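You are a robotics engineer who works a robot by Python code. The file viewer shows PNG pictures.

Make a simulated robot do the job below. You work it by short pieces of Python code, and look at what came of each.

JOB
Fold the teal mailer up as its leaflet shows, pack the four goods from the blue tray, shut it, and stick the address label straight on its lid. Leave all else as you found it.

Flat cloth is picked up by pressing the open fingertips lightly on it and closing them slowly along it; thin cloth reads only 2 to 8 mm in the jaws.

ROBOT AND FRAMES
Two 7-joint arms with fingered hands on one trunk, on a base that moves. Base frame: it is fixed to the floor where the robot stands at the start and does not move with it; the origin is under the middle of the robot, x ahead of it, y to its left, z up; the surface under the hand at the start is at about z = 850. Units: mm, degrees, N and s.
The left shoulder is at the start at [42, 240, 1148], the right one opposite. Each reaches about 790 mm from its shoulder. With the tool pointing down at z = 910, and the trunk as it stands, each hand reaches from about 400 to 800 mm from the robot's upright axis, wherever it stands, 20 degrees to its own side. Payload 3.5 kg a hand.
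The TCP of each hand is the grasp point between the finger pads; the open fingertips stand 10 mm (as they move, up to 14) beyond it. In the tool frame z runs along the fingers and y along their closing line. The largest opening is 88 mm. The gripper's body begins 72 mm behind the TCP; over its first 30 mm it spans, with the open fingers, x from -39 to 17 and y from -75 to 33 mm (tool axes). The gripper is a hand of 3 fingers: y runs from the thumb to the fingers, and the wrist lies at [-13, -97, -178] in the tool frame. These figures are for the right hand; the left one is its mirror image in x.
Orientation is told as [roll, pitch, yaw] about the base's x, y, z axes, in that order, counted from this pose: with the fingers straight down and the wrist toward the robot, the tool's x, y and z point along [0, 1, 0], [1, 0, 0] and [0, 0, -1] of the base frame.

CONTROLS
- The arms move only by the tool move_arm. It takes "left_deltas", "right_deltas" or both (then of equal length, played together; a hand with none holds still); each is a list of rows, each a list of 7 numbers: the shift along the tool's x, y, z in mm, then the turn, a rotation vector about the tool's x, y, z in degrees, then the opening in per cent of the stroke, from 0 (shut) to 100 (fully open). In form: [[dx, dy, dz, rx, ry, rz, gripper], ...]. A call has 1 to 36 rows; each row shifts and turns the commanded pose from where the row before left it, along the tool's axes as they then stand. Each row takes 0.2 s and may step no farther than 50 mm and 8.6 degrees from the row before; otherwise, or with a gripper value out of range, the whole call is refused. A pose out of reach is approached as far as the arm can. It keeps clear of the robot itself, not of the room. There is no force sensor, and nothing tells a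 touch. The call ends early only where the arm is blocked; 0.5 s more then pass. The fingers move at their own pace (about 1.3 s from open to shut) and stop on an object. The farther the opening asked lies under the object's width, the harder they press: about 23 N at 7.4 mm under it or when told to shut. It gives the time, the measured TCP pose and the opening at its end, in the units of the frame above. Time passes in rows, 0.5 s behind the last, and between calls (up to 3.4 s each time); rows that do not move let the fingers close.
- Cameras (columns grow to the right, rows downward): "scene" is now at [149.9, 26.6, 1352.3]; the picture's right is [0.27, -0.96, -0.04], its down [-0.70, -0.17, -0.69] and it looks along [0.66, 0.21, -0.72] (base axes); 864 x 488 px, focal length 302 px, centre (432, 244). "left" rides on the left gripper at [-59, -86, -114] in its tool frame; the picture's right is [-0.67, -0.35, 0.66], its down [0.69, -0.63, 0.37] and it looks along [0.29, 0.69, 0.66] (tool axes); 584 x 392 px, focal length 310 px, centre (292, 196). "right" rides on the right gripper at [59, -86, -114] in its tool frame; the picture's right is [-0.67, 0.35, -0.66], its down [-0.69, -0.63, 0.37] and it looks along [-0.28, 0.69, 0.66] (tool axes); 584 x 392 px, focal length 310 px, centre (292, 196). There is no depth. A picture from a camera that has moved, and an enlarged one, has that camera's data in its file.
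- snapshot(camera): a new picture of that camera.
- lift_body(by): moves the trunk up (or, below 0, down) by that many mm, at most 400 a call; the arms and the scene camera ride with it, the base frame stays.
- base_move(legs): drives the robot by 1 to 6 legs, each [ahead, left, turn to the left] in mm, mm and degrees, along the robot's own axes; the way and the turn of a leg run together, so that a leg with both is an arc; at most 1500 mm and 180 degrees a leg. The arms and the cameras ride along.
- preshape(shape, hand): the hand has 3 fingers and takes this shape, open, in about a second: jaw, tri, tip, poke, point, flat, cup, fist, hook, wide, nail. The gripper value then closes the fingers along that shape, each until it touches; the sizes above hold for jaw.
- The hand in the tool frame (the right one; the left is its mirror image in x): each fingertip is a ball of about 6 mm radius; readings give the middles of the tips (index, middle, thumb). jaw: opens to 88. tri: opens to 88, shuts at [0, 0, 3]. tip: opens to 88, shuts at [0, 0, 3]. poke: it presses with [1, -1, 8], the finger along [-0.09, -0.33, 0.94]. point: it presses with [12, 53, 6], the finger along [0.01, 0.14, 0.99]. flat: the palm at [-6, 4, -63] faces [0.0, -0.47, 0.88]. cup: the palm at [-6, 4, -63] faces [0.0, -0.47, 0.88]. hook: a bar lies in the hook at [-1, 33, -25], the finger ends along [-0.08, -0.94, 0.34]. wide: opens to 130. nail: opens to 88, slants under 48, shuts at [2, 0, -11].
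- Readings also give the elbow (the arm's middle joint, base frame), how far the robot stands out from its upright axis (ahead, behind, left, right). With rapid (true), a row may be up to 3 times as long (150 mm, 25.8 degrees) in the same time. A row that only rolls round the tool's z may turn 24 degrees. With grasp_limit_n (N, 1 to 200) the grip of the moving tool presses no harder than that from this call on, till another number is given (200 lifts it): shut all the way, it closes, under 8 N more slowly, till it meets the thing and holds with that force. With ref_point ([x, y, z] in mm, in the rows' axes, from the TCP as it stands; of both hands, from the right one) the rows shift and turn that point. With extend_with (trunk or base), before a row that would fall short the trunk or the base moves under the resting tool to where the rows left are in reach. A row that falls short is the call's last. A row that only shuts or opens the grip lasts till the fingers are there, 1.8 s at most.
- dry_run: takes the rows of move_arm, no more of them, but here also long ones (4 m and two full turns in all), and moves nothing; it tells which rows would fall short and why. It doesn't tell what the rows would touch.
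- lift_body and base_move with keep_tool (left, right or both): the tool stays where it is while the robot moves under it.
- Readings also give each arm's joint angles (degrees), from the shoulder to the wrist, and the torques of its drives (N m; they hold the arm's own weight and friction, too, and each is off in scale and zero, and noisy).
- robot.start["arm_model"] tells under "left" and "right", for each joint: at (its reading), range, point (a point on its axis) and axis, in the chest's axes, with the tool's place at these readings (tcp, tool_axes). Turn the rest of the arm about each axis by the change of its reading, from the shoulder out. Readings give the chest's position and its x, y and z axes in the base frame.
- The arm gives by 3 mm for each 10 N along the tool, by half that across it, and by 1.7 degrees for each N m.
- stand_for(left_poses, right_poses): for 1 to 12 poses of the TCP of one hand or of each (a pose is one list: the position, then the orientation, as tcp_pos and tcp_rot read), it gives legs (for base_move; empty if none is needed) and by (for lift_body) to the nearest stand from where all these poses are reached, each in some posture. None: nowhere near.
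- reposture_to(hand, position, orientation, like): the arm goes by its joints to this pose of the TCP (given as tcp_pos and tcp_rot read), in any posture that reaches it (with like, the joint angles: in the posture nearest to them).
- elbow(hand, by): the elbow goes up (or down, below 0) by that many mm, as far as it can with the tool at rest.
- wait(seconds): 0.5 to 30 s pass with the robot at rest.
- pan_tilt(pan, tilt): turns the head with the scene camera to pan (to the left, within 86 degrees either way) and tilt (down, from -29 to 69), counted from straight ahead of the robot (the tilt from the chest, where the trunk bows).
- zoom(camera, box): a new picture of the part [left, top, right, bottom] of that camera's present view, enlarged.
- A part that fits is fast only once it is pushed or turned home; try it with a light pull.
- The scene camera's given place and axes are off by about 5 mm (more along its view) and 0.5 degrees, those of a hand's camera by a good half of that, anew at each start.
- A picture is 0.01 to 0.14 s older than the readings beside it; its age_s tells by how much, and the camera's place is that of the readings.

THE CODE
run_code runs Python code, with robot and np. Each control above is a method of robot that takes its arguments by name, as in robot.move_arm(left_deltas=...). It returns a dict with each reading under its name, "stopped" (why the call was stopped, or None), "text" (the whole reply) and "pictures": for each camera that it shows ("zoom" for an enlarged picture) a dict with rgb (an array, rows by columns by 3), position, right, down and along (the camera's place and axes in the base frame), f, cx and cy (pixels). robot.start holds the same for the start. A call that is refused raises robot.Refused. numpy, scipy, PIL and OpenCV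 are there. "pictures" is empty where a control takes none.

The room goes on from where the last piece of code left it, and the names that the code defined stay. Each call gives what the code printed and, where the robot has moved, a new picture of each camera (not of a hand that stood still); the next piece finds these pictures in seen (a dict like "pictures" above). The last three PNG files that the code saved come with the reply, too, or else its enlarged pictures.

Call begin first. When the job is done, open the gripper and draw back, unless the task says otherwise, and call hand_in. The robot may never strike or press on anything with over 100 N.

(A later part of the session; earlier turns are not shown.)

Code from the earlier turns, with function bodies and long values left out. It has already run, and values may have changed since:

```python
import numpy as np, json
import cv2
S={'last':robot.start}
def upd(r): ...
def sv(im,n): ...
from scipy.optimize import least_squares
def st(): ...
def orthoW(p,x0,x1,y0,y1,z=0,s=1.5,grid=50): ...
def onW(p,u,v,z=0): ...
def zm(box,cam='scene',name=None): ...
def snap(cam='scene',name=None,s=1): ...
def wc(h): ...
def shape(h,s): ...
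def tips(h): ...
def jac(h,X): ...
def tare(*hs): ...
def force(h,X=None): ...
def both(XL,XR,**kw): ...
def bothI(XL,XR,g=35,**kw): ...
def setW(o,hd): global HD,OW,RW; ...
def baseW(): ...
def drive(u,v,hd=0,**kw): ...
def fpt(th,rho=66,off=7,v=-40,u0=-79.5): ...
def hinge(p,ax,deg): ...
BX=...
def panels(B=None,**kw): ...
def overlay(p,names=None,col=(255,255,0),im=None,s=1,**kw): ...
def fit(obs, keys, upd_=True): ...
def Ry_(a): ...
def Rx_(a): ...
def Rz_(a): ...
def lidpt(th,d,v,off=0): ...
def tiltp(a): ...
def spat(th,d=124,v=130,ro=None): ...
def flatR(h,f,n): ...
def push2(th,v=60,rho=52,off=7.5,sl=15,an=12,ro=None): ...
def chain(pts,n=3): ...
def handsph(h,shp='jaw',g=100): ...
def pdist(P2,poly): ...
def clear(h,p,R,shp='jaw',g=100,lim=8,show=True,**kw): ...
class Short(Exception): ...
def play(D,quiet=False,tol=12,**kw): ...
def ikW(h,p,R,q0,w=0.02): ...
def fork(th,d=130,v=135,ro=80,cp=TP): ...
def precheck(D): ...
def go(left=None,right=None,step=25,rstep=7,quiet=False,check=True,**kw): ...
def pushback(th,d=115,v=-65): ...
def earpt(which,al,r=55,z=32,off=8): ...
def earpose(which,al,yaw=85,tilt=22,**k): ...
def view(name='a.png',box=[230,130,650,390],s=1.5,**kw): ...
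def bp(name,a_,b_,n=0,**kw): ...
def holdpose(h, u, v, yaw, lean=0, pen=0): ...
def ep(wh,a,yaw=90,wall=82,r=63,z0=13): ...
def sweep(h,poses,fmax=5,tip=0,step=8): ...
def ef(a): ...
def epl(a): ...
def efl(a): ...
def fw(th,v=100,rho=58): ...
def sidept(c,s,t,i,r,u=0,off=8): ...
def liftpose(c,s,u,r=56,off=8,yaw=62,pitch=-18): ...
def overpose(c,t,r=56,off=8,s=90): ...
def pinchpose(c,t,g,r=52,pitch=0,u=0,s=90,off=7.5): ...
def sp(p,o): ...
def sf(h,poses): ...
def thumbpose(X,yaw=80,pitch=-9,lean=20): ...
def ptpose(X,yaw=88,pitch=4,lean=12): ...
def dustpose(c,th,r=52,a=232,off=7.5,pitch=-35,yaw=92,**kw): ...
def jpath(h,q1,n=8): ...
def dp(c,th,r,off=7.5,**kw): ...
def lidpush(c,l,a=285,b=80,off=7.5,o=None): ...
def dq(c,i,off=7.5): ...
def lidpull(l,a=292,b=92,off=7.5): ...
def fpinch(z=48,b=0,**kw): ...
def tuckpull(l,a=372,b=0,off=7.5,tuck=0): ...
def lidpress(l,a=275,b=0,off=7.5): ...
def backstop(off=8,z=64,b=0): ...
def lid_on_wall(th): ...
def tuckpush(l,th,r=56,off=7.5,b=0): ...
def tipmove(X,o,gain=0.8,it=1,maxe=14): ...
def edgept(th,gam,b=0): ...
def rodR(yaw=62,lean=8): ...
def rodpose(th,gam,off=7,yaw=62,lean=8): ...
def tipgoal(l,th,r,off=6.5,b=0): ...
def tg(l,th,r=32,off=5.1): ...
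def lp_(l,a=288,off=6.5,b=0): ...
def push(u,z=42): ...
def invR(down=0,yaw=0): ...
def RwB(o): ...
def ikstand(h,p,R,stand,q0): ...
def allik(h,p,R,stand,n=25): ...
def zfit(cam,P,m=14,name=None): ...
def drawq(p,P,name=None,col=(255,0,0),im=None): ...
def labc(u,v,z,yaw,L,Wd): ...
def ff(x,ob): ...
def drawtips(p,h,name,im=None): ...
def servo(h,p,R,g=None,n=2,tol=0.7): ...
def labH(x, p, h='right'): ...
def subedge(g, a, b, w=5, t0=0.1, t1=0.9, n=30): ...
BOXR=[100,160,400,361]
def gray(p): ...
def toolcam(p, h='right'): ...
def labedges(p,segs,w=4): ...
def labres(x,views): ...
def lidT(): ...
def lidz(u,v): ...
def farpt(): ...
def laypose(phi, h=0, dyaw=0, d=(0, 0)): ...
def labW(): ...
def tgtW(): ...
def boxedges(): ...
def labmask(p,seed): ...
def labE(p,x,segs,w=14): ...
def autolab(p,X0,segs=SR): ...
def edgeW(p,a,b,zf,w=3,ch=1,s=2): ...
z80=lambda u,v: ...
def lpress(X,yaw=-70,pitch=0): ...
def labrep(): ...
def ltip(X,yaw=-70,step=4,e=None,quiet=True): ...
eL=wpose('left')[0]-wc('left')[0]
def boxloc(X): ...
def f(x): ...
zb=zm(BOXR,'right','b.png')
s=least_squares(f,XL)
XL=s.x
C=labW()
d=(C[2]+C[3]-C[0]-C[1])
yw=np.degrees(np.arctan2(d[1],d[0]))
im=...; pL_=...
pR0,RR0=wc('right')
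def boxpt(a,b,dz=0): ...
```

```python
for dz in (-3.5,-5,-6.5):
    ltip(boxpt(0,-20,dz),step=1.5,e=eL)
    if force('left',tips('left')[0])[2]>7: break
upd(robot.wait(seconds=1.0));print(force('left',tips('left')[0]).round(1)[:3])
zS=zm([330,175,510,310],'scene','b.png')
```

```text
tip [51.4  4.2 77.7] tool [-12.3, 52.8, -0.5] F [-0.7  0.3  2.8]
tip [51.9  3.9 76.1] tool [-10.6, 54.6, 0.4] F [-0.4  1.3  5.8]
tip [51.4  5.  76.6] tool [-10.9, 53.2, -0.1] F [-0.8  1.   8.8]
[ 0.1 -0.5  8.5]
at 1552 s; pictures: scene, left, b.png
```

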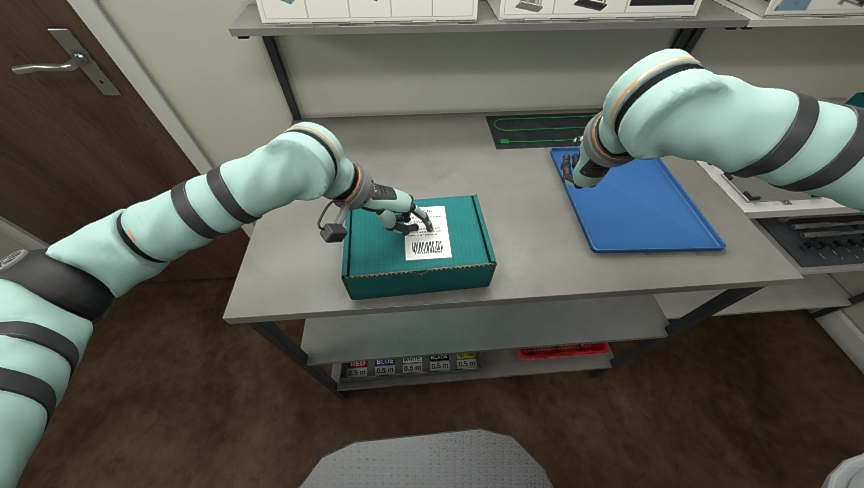

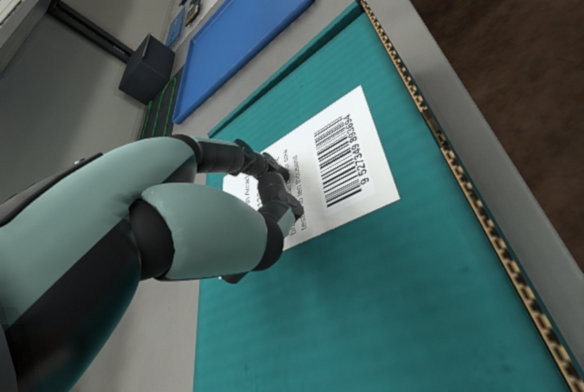

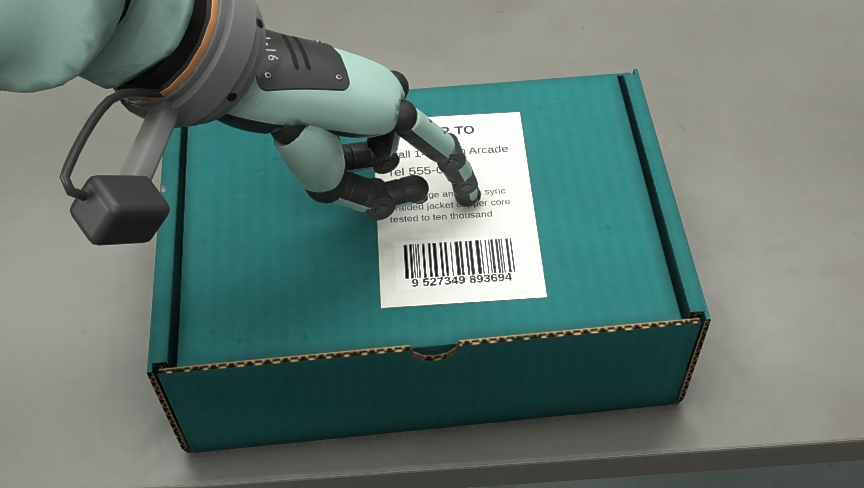

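```python
ltip(boxpt(0,-20,10),step=5,e=eL)
PTL=np.array([-11.2,53.1,0.])
def dab(a,b,dz=-3.8):
    P=lambda d:(lpress(boxpt(a,b,d))[0]-eL,lpress(boxpt(a,b,d))[1],0)
    go(left=[P(11)+(2,)],step=14,quiet=True);tare('left')
    go(left=[P(3),P(dz)+(3,),P(dz)+(2,)],step=8,quiet=True)
    F=force('left',tips('left')[0]).round(1)[:3];t=boxloc(tips('left')[0]-[0,0,6])
    go(left=[P(2)+(2,),P(11)],step=10,quiet=True)
    print((a,b),'tip',t,'F',F);return F
for a,b in [(23,-20),(-23,-20),(-46,-20),(46,-20)]:
    F=dab(a,b)
    if F[2]>16: break
zS=zm([330,175,510,310],'scene','b.png')
```

```text
tip [51.4  3.5 88.9] tool [-11.9, 52.6, -0.3] F [-0.1  0.  -0.2]
(23, -20) tip [ 23.2 -22.   76.1] F [-0.   0.5  8.3]
(-23, -20) tip [-24.1 -19.4  76.1] F [-1.8  3.5  9.8]
(-46, -20) tip [-45.5 -20.8  74.8] F [-1.7  1.7  6.4]
(46, -20) tip [ 46.5 -20.9  80.2] F [-0.9  1.3  8.7]
at 1568 s; pictures: scene, left, b.png
```

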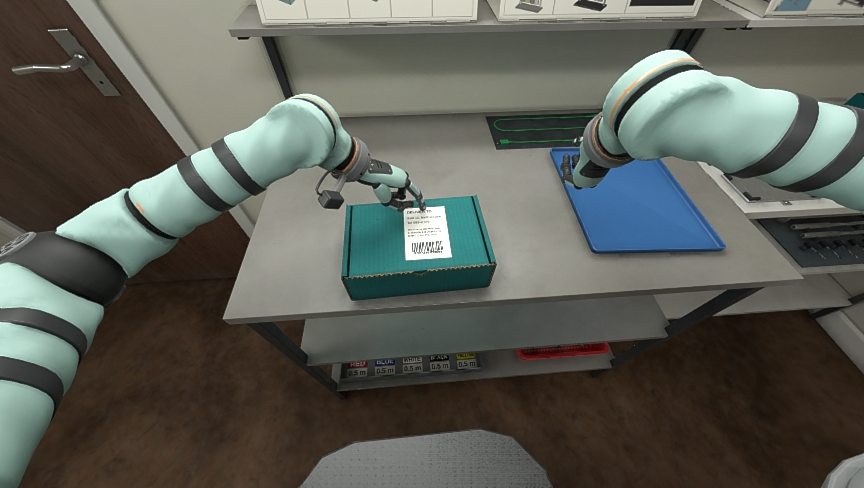

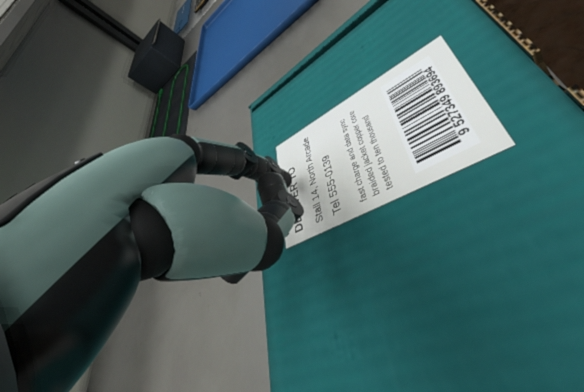

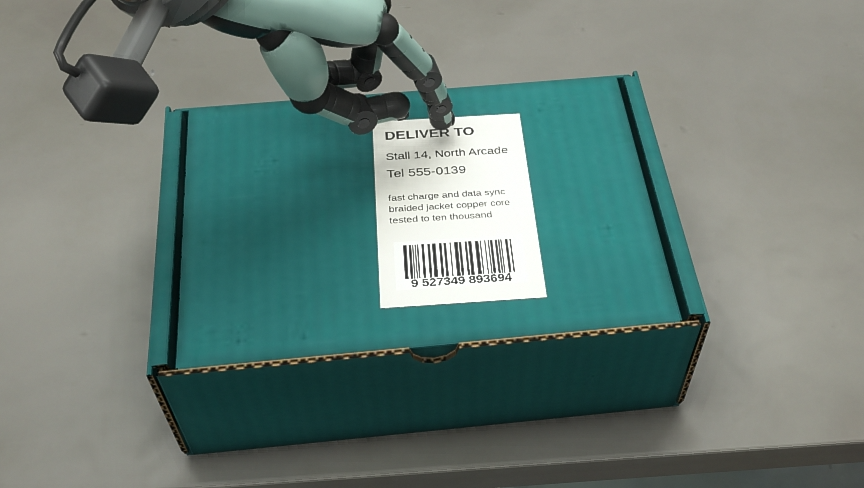

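```python
for a,b in [(45,-46),(22,-46),(-1,-46),(-24,-46),(-47,-46),(-47,8),(-24,8),(-1,8),(22,8),(45,8)]:
    F=dab(a,b)
    if F[2]>16: break
pl,Rl=wc('left')
go(left=[(pl+[0,0,70],Rl,0),((60,230,200),[0,0,-75],0)],step=20)
zS=zm([330,175,510,310],'scene','b.png')
```

```text
(45, -46) tip [ 44.7 -48.9  78. ] F [-1.   1.1  8.6]
(22, -46) tip [ 21.3 -48.1  78.2] F [-1.1  2.4  8.8]
(-1, -46) tip [ -0.7 -46.8  76.7] F [-0.9  1.5  8.9]
(-24, -46) tip [-24.8 -48.3  77.1] F [-1.5  2.2  9.9]
(-47, -46) tip [-47.  -48.   75.2] F [-2.1  2.4  9.5]
(-47, 8) tip [-45.6   7.5  74.4] F [0.5 1.1 9.2]
(-24, 8) tip [-23.2   7.7  76.2] F [ 0.3  1.6 10.8]
(-1, 8) tip [-1.   6.5 76.1] F [0.3 0.6 9.5]
(22, 8) tip [23.8  8.3 76.9] F [ 1.1  1.7 10. ]
(45, 8) tip [44.6  5.4 77.2] F [ 0.5  2.4 12.2]
left at [ 58.4 232.7 196.9] [ -0.3   0.  -75.1] err [-1.6  2.7 -3.1] [-0.1  0.3 -0.1] w 80.7 q [ 69.  68. -39. 101. 133. -90.  -2.]
at 1605 s; pictures: scene, left, b.png
```

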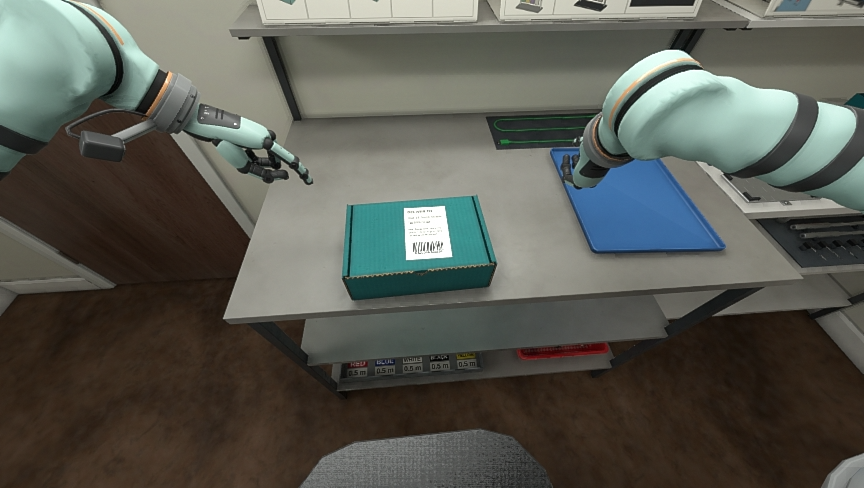

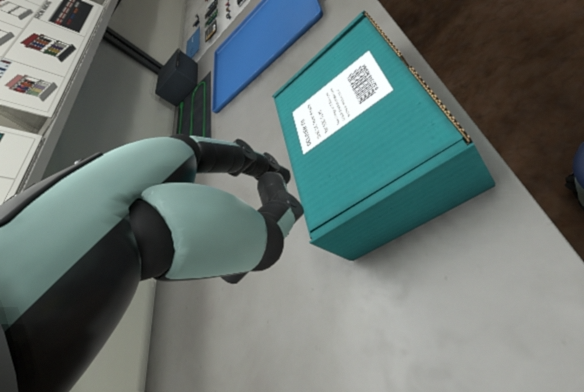

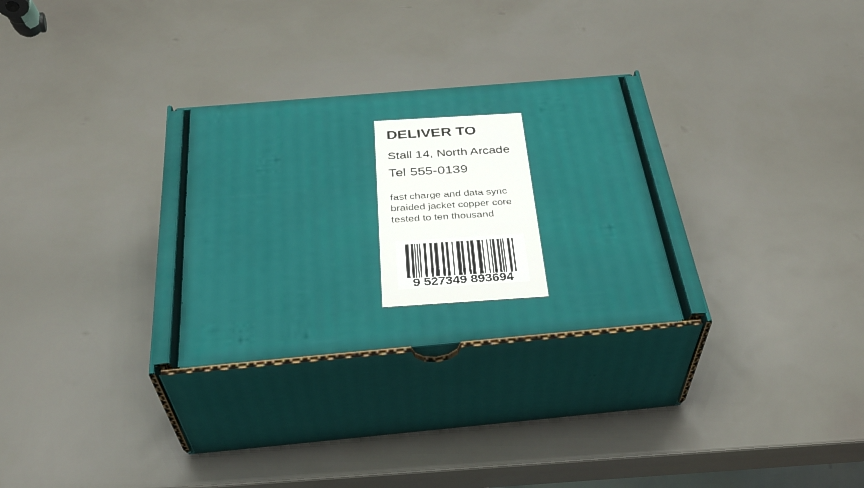

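```python
def lineW(p,a,b,zf,ch,w=3):
    g=np.asarray(p['rgb']).astype(float);g={0:g[...,0],1:g[...,1],2:g[...,0]-g[...,1]}[ch]
    P=subedge(g,a,b,w,0.05,0.95)[0];X=[]
    for u_,v_ in P:
        x=onW(p,u_,v_,79)
        for i in range(2): x=onW(p,u_,v_,zf(x[0],x[1]))
        X.append(x)
    X=np.array(X);m=X.mean(0);d=np.linalg.svd(X[:,:2]-m[:2])[2][0]
    return round((np.degrees(np.arctan2(d[1],d[0]))+45)%90-45,2),boxloc(m)
for n_,a,b,ch in [('label L',(374,121),(383,307),0),('label R',(521,113),(549,296),0),('label far',(374,121),(521,113),0),('label near',(383,307),(549,296),0),
                  ('lid L',(190,112),(179,362),1),('lid R',(620,80),(684,313),1),('lid back',(195,107),(615,76),2)]:
    print(n_,lineW(zS,a,b,lidz,ch))
zfit('left',tgtW(),m=20,name='a.png')
```

```text
label L (np.float64(0.28), array([-1.1, 20.8, 77.9]))
label R (np.float64(0.36), array([ -3. , -56. ,  77.8]))
label far (np.float64(0.3), array([ 57.5, -18.9,  79.4]))
label near (np.float64(0.35), array([-56.8, -16.2,  76.4]))
lid L (np.float64(1.87), array([ -4.7, 113.5,  77.8]))
lid R (np.float64(2.24), array([  -3.4, -113.4,   77.8]))
lid back (np.float64(2.07), array([77.6,  1.2, 79.9]))
at 1605 s; pictures: a.png
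```

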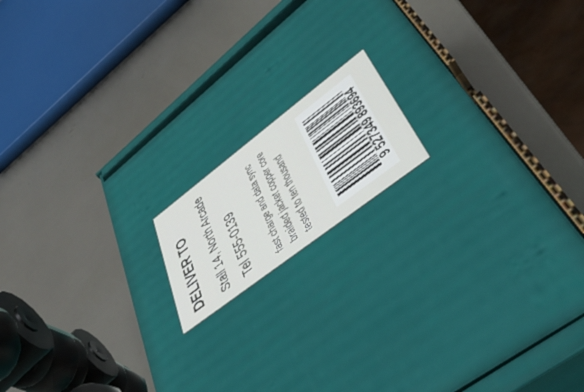

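```python
def relcheck(name=None):
    z=zm([330,175,510,310],'scene',name);o={}
    for n_,a,b,ch in [('L',(374,121),(383,307),0),('R',(521,113),(549,296),0),('near',(383,307),(549,296),0),('lidR',(620,80),(684,313),1),('back',(400,91),(615,76),2)]:
        o[n_]=lineW(z,a,b,lidz,ch,w=5 if n_!='lidR' else 3)
    print(o);return z
P=lambda a,b,d:(lpress(boxpt(a,b,d))[0]-eL,lpress(boxpt(a,b,d))[1],0)
go(left=[P(-45,-5,60),P(-45,-5,11)],step=20,quiet=True);tare('left')
go(left=[P(-45,-5,2),P(-45,-5,-1.5)+(2,)],step=5,quiet=True)
print(force('left',tips('left')[0]).round(1)[:3],boxloc(tips('left')[0]-[0,0,6]))
go(left=[P(-45,-13,-1.5)],step=2,quiet=True)
print(force('left',tips('left')[0]).round(1)[:3],boxloc(tips('left')[0]-[0,0,6]))
go(left=[P(-45,-13,10)],step=5,quiet=True)
go(left=[P(-45,-13,70),((40,230,200),[0,0,-75],0)],step=20,quiet=True)
relcheck('b.png')
```

```text
[-0.7  2.8  8.7] [-45.2  -6.5  74.7]
[-0.7  3.1  8.9] [-43.6 -12.3  74.6]
{'L': (np.float64(0.29), array([-1.8, 20.7, 77.9])), 'R': (np.float64(0.35), array([ -3.7, -56. ,  77.8])), 'near': (np.float64(0.41), array([-56.7, -16.1,  76.4])), 'lidR': (np.float64(2.22), array([  -4. , -113.5,   77.8])), 'back': (np.float64(2.09), array([ 78. , -53. ,  79.9]))}
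at 1614 s; pictures: scene, left, b.png
```

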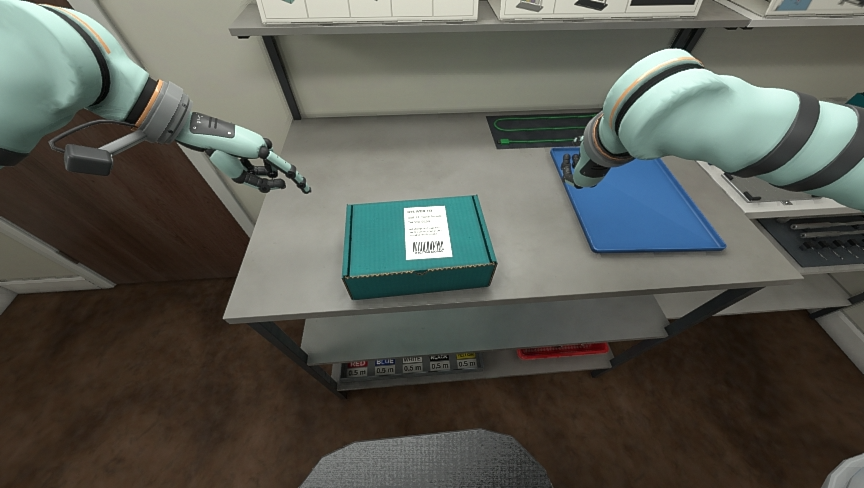

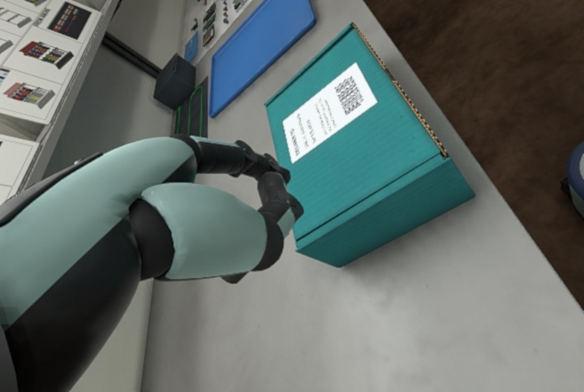

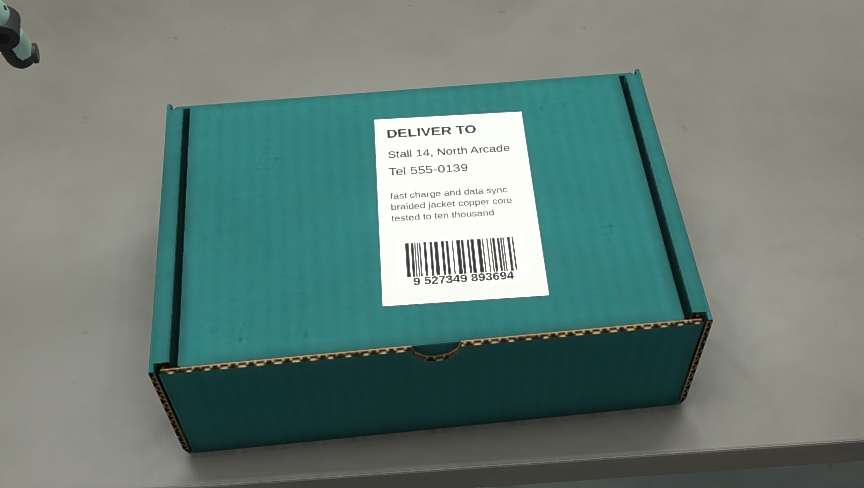

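```python
go(left=[P(34,-30,60)],step=20,quiet=True)
for a,b in [(51,-49),(34,-31),(11,-31),(-12,-31),(-35,-31),(-51,-47),(-51,16),(-35,-4),(-12,-4),(11,-4),(34,-4),(51,14)]:
    F=dab(a,b,-3.2)
    if F[2]>16: break
pl,Rl=wc('left')
go(left=[(pl+[0,0,70],Rl,0),((-30,270,220),[0,0,-80],0)],step=20,quiet=True)
shape('left','jaw')
go(right=[((60,-270,240),invR(25,-8),100)],step=20,quiet=True)
upd(robot.wait(seconds=3))
relcheck('b.png');st()
```

```text
(51, -49) tip [ 50.1 -49.4  79.2] F [-1.1  1.9 11.2]
(34, -31) tip [ 32.8 -33.3  78.3] F [-1.7  1.6  9. ]
(11, -31) tip [ 11.6 -30.9  77.9] F [ 0.1  2.8 10.7]
(-12, -31) tip [-13.3 -32.1  76.5] F [-0.2  2.8  9.7]
(-35, -31) tip [-34.6 -33.7  76.4] F [-1.7  1.5  9.2]
(-51, -47) tip [-49.7 -46.9  74. ] F [-0.4  2.6 11.1]
(-51, 16) tip [-50.6  14.5  75.4] F [-0.1  1.5  9.5]
(-35, -4) tip [-34.9  -5.5  75.3] F [ 0.2 -0.4  9.4]
(-12, -4) tip [-10.9  -6.2  78.2] F [ 0.   1.6 10.7]
(11, -4) tip [12.  -5.5 78.2] F [ 0.5  1.9 12.2]
(34, -4) tip [33.5 -2.5 78.2] F [ 0.   2.1 10.7]
(51, 14) tip [52.  13.3 78.2] F [-0.8  1.8  9.5]
{'L': (np.float64(0.27), array([-2.4, 20.7, 77.8])), 'R': (np.float64(0.36), array([ -4.3, -56.1,  77.8])), 'near': (np.float64(0.37), array([-56.7, -16.3,  76.4])), 'lidR': (np.float64(2.23), array([  -4.7, -113.6,   77.8])), 'back': (np.float64(2.14), array([ 77.9, -53.2,  79.9]))}
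left W [-30.8 272.3 214.7] [  0.    0.  -79.9] w 81.4 jaw q [ 58.  86. -29. 118. 145. -86.  -8.] elb [-245.  554.  319.]
right W [  57.9 -270.   239.4] [ -0.6  65.2 171.6] w 82.1 jaw q [  75.   90.  -47.  126.  113. -102.  -83.] elb [-241. -465.  361.]
t 1669.0 stopped None chest [-419.1   41.5  297.7]
at 1670 s; pictures: scene, right, left, b.png
```

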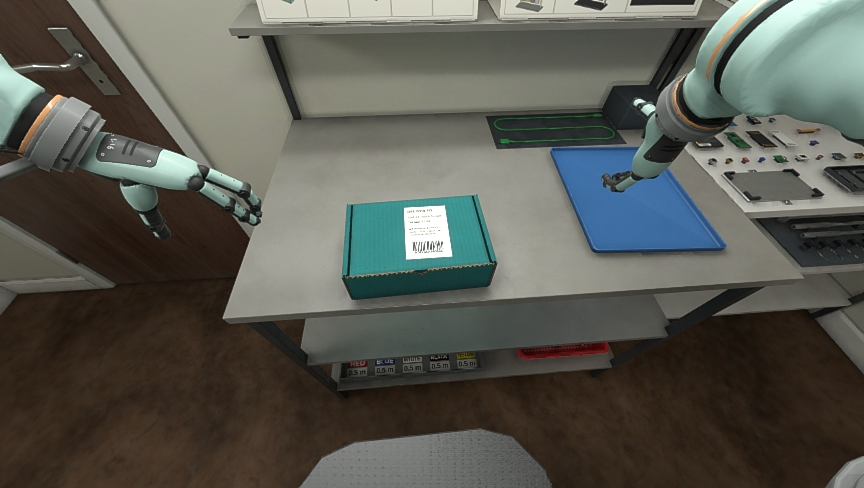

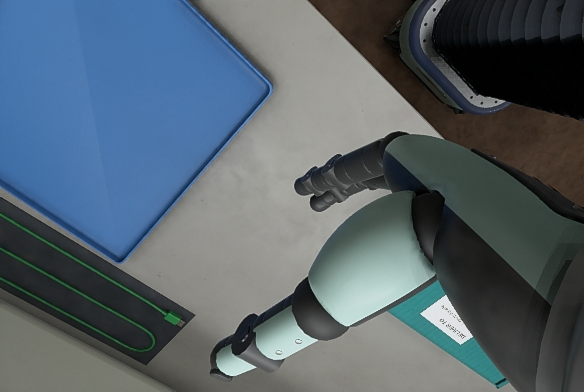

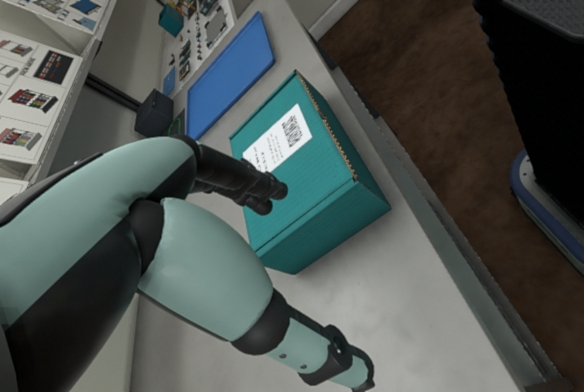

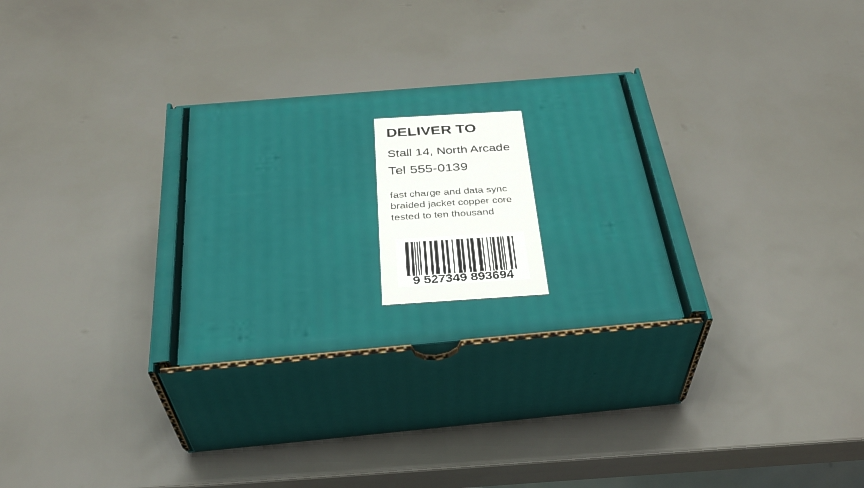

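```python
drive(-560,0,0)
upd(robot.pan_tilt(pan=-12,tilt=35));upd(robot.wait(seconds=10))
pf=snap('scene')
ps=robot.start['pictures']['scene']
a=orthoW(ps,-100,580,-800,400,0,0.8,100);b=orthoW(pf,-100,580,-800,400,0,0.8,100)
sv(np.vstack([a,b]),'a.png')
zfit('scene',np.array([boxpt(a_,b_) for a_ in(-80,80) for b_ in(-125,125)]+[boxpt(-80,0)*[1,1,0]]),m=10,name='b.png')
```

```text
base [-559.9   -0.5   -0.6] None
at 1687 s; pictures: scene, right, left, a.png, b.png
```

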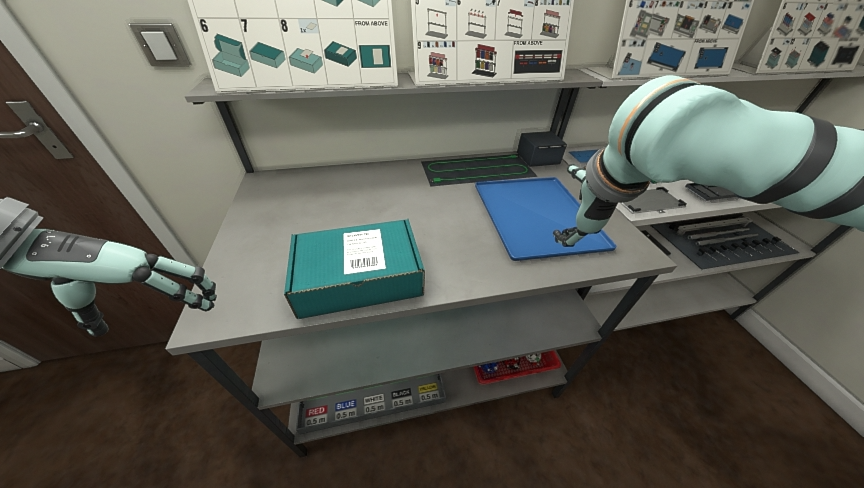

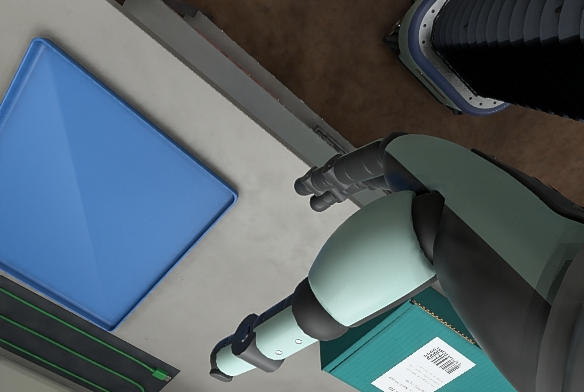

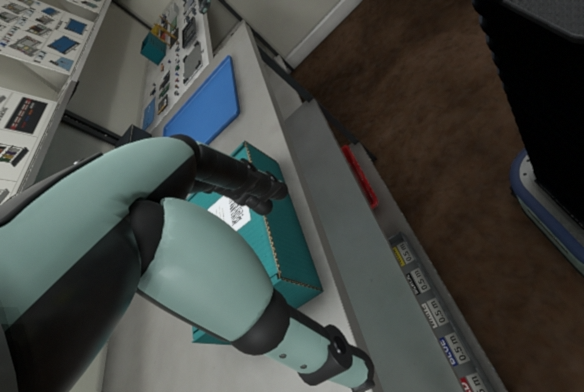

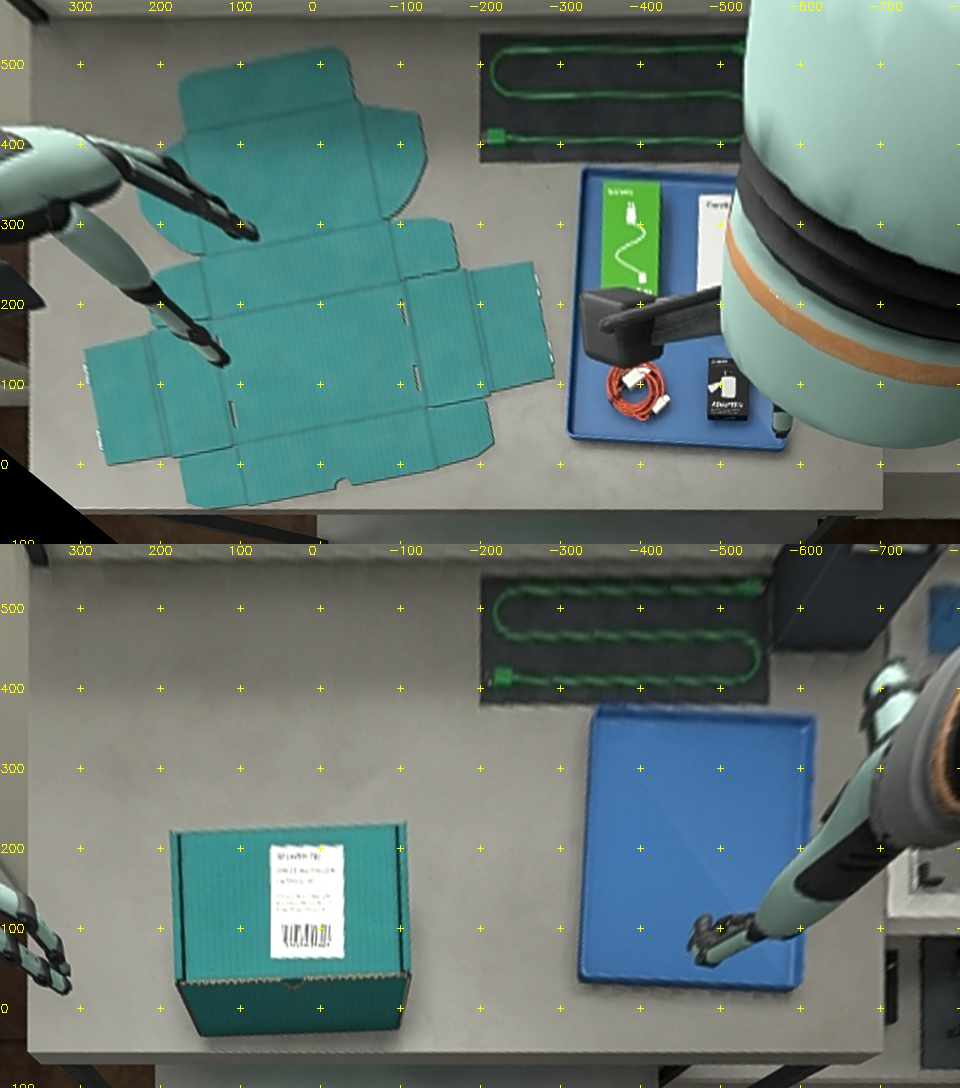

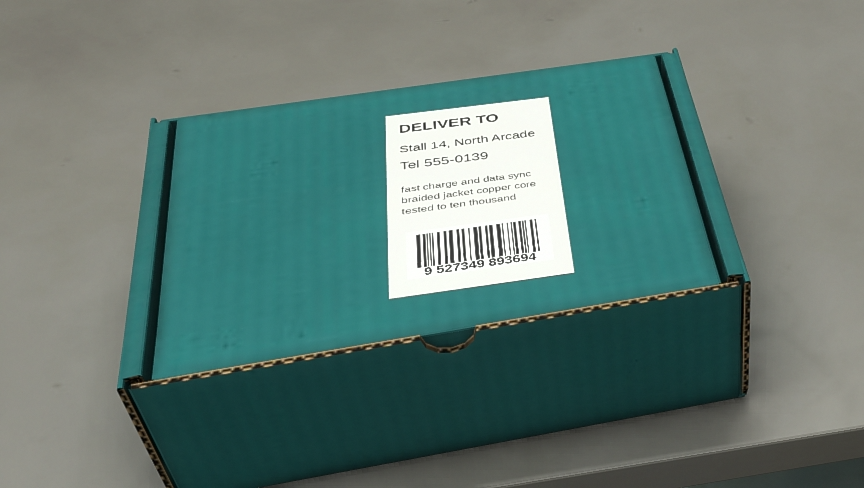

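Request:
hand_in()

```text
Handed in.
```

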